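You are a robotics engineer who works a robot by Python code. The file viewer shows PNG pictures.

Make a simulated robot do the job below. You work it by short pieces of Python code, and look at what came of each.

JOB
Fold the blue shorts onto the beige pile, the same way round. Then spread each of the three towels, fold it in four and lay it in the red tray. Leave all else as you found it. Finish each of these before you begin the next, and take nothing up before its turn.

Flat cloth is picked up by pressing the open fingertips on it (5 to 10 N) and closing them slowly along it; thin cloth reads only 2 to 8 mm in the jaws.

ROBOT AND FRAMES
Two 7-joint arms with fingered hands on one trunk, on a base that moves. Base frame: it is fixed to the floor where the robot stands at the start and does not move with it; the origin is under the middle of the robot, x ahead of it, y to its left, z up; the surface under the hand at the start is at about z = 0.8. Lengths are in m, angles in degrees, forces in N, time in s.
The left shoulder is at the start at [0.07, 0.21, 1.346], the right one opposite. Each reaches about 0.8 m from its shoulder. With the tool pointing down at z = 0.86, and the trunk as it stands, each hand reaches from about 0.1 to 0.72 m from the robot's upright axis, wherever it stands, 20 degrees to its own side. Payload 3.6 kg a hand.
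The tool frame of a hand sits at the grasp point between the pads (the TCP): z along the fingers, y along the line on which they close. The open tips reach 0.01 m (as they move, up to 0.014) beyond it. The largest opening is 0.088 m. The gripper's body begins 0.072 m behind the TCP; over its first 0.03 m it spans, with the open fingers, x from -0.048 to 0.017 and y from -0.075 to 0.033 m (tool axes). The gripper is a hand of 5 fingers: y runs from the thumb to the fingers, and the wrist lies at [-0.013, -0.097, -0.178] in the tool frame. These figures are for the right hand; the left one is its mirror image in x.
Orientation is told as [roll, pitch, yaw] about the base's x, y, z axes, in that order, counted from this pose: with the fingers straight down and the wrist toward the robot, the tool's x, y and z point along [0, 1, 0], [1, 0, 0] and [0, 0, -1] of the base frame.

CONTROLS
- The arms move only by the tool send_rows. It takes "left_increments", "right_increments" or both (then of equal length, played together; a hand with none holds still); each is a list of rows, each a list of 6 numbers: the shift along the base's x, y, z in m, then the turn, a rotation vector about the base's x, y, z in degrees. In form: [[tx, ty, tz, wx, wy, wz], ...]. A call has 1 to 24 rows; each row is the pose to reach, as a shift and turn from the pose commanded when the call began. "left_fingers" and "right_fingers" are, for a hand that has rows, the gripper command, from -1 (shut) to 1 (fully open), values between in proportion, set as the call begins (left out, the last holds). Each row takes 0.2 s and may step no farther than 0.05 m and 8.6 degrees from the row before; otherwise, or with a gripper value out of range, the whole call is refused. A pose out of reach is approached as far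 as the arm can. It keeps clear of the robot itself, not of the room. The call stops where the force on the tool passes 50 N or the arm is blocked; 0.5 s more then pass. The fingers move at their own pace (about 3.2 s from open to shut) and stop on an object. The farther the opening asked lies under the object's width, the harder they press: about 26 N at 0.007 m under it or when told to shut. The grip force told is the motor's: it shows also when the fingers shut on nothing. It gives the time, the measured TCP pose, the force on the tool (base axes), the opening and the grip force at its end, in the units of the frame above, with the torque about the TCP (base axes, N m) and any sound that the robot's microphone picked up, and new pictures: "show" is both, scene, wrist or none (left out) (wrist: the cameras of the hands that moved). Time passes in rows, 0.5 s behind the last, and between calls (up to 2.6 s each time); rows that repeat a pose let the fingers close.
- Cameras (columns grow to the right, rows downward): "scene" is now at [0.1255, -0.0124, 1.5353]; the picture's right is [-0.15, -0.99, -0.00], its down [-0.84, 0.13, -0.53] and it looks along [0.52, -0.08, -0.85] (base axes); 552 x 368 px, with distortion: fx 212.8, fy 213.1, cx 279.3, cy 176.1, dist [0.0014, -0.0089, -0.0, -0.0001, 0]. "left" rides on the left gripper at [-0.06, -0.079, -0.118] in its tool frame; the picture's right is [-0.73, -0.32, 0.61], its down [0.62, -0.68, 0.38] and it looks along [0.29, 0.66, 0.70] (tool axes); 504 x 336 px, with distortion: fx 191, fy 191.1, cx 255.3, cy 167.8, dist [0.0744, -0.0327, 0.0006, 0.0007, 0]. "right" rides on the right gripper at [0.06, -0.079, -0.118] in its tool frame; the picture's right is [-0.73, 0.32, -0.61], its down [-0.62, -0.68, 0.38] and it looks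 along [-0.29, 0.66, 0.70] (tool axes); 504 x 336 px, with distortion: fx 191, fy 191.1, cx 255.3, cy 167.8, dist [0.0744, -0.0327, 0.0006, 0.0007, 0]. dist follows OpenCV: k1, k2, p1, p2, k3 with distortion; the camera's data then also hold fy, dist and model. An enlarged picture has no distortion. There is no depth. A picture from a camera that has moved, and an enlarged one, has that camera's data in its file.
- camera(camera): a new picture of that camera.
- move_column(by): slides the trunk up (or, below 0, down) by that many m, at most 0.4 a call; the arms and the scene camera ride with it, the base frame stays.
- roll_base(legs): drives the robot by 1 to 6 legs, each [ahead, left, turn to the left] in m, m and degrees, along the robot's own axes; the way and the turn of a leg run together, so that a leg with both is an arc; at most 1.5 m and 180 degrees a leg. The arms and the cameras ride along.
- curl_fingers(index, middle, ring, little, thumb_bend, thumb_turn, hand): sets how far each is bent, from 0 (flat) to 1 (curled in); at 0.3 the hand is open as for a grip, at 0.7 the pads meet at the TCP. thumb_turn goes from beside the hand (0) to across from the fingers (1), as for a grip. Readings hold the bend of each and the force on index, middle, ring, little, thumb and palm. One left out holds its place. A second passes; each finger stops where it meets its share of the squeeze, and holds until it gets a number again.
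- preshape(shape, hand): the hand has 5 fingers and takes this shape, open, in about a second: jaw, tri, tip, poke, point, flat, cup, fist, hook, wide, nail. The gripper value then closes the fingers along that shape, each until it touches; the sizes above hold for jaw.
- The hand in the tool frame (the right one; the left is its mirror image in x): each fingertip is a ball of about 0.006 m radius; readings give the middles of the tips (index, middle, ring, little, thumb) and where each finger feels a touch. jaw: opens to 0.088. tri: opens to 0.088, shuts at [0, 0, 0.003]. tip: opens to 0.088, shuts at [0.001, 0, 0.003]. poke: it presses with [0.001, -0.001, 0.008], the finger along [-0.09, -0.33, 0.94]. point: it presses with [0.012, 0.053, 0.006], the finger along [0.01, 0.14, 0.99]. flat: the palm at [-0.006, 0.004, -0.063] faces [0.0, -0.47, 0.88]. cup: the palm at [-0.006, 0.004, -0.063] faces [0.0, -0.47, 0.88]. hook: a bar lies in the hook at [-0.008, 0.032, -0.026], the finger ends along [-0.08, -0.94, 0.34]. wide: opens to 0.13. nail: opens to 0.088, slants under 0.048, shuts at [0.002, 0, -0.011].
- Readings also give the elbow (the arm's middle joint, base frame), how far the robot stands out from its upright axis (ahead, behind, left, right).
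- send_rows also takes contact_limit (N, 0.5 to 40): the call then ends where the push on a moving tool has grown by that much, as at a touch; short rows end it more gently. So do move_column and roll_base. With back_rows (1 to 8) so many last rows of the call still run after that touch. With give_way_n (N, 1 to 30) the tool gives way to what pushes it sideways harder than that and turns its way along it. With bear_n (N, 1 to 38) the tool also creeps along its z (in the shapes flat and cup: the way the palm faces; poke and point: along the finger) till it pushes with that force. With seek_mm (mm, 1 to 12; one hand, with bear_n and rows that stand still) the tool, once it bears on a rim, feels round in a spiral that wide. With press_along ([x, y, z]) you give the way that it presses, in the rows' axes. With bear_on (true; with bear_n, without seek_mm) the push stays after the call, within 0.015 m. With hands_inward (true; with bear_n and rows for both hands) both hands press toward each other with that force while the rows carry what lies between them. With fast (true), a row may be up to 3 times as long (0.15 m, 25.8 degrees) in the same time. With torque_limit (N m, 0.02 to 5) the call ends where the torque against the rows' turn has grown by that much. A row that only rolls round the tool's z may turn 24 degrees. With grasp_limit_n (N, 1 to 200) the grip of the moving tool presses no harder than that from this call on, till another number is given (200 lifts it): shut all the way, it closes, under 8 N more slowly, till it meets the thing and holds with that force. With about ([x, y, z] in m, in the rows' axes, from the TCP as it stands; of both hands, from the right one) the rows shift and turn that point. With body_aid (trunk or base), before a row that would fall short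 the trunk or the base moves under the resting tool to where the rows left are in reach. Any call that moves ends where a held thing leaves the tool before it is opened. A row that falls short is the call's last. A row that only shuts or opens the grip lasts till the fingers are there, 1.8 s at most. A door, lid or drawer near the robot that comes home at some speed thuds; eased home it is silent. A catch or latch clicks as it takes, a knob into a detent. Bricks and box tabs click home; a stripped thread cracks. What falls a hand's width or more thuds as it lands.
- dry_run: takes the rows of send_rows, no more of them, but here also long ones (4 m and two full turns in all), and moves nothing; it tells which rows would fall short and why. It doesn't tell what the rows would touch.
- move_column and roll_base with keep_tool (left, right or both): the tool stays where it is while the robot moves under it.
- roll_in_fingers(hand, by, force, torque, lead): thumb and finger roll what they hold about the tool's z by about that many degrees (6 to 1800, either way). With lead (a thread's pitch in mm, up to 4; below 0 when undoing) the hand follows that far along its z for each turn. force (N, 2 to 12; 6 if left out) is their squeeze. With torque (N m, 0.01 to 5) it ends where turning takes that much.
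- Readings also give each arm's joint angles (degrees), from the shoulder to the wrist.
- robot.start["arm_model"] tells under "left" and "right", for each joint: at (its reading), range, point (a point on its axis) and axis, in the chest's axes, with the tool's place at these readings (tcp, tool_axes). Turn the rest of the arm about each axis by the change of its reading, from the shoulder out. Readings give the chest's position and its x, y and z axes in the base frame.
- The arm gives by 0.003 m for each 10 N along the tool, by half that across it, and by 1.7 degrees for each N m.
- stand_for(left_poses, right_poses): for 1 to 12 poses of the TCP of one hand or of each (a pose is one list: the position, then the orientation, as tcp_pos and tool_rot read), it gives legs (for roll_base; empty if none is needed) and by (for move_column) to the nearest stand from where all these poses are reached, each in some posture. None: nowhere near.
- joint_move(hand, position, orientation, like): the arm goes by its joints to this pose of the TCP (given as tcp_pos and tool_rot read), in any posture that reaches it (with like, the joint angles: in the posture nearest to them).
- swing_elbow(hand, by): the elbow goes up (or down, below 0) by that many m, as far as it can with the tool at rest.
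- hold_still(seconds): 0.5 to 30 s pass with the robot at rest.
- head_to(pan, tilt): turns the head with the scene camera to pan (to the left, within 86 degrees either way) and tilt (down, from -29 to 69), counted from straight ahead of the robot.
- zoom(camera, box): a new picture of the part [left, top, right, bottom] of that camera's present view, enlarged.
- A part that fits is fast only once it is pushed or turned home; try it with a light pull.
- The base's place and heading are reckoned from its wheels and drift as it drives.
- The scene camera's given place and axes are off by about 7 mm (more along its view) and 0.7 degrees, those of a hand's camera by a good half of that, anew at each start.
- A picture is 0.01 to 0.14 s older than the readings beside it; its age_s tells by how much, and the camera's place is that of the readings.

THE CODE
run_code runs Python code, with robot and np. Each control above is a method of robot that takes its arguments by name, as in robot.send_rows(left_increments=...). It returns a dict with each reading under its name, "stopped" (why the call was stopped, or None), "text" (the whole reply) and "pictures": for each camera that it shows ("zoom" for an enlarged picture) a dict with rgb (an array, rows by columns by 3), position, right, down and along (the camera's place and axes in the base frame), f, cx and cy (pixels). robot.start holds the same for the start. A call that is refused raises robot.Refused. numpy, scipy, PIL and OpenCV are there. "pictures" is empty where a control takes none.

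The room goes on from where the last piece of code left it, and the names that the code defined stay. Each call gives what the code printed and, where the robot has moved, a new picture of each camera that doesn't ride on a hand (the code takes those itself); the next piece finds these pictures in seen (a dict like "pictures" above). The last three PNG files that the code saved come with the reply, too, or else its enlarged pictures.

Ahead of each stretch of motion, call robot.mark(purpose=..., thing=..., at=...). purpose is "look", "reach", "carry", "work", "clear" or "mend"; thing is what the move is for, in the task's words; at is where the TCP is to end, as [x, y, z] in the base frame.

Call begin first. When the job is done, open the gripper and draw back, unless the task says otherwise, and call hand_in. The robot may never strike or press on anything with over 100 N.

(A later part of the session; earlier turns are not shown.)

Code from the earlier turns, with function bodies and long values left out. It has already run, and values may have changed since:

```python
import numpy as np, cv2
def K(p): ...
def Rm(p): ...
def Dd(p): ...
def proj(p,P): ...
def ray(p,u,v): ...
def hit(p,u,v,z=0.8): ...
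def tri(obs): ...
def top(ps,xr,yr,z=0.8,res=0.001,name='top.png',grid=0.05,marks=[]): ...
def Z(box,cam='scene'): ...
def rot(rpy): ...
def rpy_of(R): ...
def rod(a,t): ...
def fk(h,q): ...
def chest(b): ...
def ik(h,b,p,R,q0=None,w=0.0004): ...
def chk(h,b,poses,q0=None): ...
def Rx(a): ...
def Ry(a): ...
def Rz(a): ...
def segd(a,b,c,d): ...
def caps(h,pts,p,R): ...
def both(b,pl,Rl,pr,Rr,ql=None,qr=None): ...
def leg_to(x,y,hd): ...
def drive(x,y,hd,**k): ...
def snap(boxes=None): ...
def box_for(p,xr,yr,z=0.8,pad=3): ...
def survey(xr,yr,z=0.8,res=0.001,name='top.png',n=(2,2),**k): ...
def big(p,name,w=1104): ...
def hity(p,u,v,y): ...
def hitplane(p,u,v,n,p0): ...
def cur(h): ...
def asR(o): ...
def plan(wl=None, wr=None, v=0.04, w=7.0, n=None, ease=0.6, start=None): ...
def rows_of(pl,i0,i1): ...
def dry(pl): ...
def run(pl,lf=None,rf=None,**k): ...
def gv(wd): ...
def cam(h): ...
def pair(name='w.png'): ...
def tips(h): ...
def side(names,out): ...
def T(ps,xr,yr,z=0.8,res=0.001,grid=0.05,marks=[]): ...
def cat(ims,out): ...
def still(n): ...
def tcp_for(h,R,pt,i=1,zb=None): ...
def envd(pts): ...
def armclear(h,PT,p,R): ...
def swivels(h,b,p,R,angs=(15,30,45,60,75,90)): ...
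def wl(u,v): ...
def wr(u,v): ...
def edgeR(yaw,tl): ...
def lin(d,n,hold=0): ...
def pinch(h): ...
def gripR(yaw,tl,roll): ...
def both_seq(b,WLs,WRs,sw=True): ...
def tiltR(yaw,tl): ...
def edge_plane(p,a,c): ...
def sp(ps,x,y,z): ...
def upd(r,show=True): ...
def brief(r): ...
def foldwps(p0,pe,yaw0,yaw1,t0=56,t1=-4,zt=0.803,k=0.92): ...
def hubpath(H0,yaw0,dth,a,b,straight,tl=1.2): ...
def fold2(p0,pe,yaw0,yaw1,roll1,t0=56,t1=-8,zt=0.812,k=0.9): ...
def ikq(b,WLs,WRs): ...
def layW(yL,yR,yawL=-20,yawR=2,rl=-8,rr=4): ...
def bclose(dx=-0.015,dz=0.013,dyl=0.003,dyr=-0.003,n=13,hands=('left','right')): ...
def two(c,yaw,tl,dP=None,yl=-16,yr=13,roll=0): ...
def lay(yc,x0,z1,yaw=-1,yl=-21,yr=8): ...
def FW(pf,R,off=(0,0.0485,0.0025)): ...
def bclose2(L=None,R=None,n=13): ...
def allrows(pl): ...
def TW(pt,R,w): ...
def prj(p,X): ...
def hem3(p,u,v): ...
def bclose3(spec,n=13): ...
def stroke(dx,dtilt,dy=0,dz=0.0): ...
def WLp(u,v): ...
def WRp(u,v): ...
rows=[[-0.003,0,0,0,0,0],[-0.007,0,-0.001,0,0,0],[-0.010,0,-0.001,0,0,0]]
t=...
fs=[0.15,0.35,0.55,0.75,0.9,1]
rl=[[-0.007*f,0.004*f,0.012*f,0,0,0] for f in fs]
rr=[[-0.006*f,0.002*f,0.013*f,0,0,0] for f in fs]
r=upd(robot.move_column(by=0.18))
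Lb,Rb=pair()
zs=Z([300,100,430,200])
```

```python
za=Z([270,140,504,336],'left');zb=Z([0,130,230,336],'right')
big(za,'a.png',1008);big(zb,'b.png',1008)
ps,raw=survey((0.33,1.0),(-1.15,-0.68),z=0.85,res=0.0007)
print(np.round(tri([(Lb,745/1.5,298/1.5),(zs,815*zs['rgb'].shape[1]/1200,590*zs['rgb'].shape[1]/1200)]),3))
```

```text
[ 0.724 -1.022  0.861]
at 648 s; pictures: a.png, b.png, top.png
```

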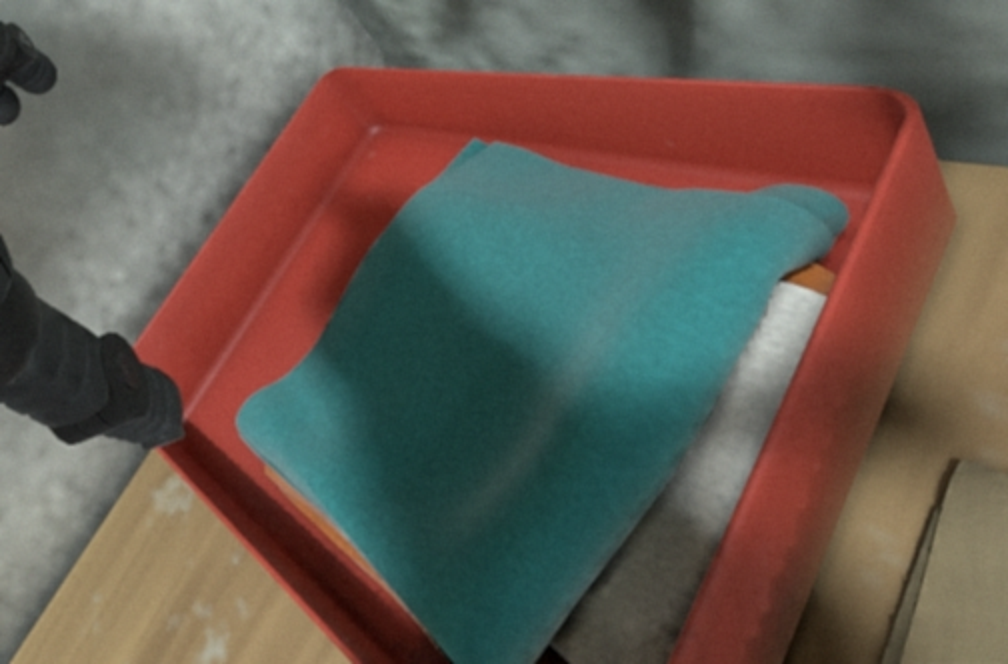

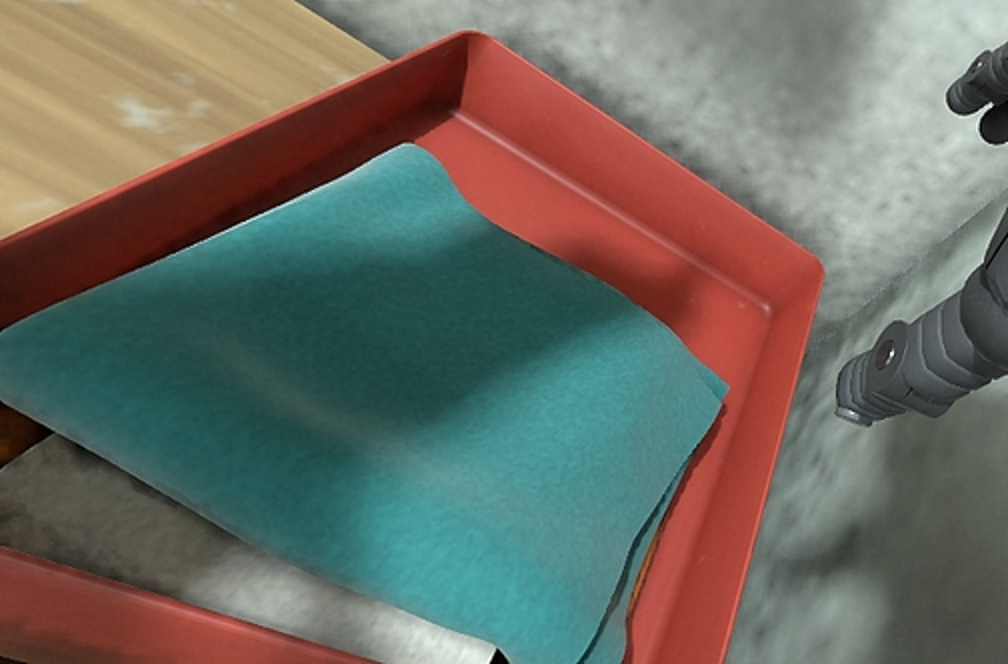

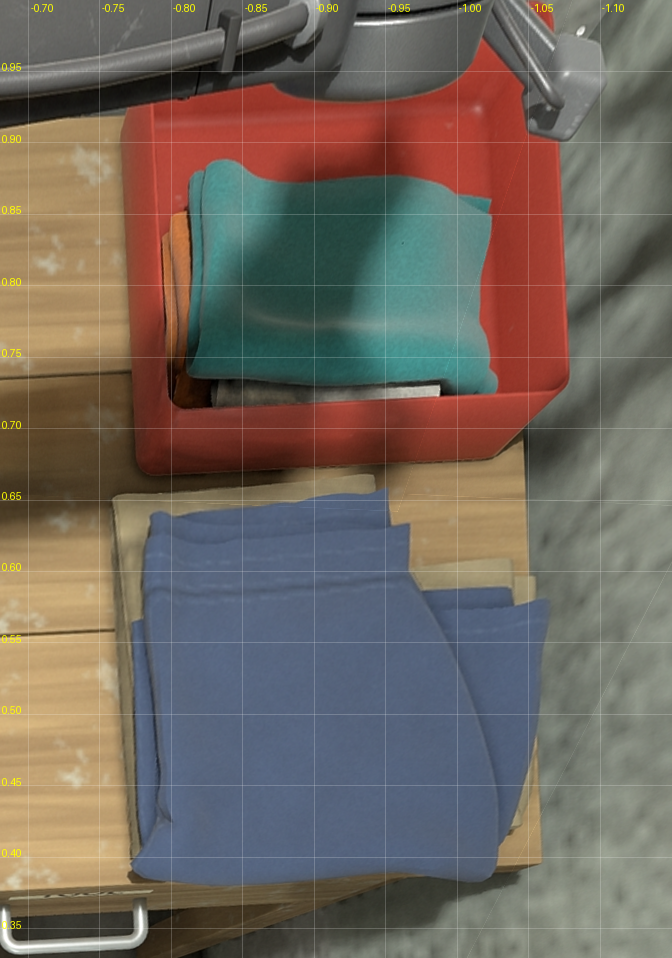

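```python
robot.mark(purpose="clear",thing="red tray",at=[0.72,-0.69,1.086])
r=drive(0.0,-0.44,0)
p=snap();big(p,'s.png')
```

```text
t=650.2 stop=None
 L p[0.6792, -0.5488, 1.0851] r[-0.2, -25.7, -12.6] F[1.0, 0.1, -0.9] w0.0752 g0.1 ff[0.1, 0.0, 0.0, 0.1, 0.0, 0.0] el[0.368, -0.246, 1.215] q[78, 3, -85, 68, 20, -57, 71]
 R p[0.7178, -0.6849, 1.0865] r[-0.2, -26.0, 15.5] F[-0.3, 0.5, 0.6] w0.0756 g0.2 ff[0.1, 0.0, 0.0, 0.0, 0.0, 0.0] el[0.298, -0.854, 1.281] q[93, 46, -108, 78, 48, -18, 53]
 base [-0.0025, -0.4399, 0.1] [0.77, 0.27, 0.27, 0.49] [0.0022, -0.4432, 1.2771]
at 650 s; pictures: scene, s.png
```

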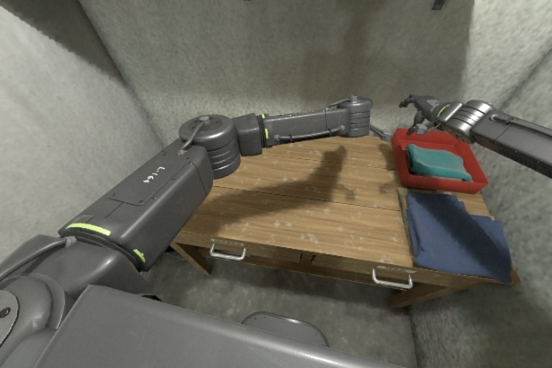

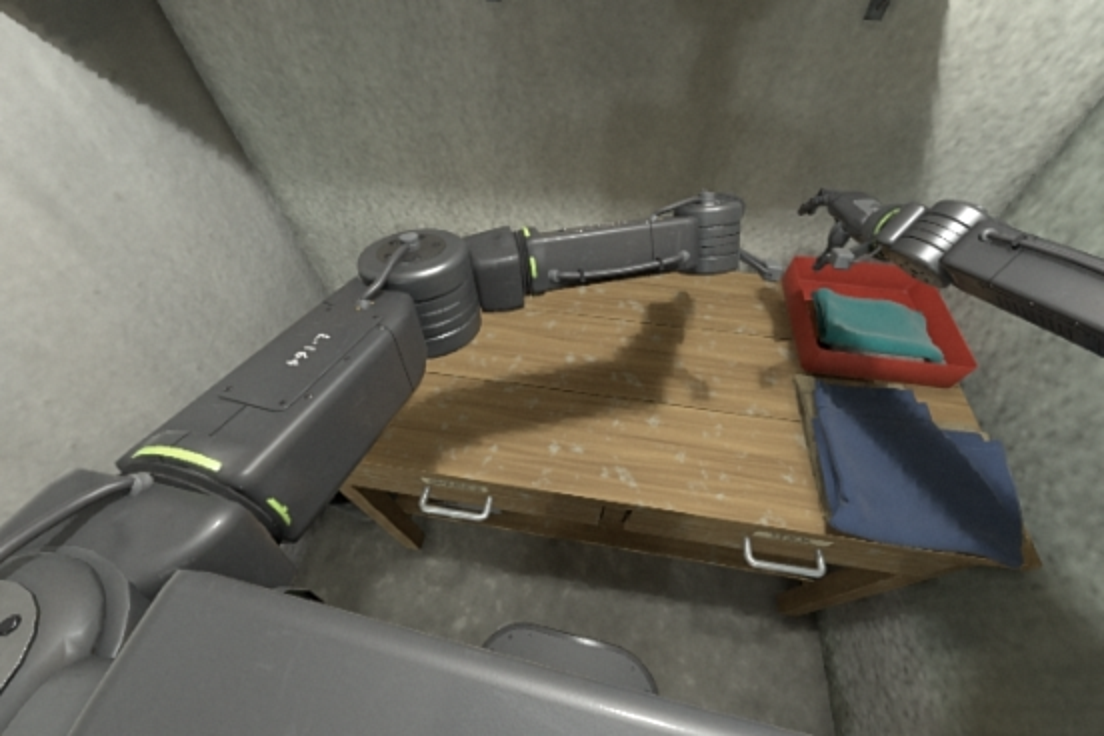

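Request:
hand_in()

```text
Handed in.
```

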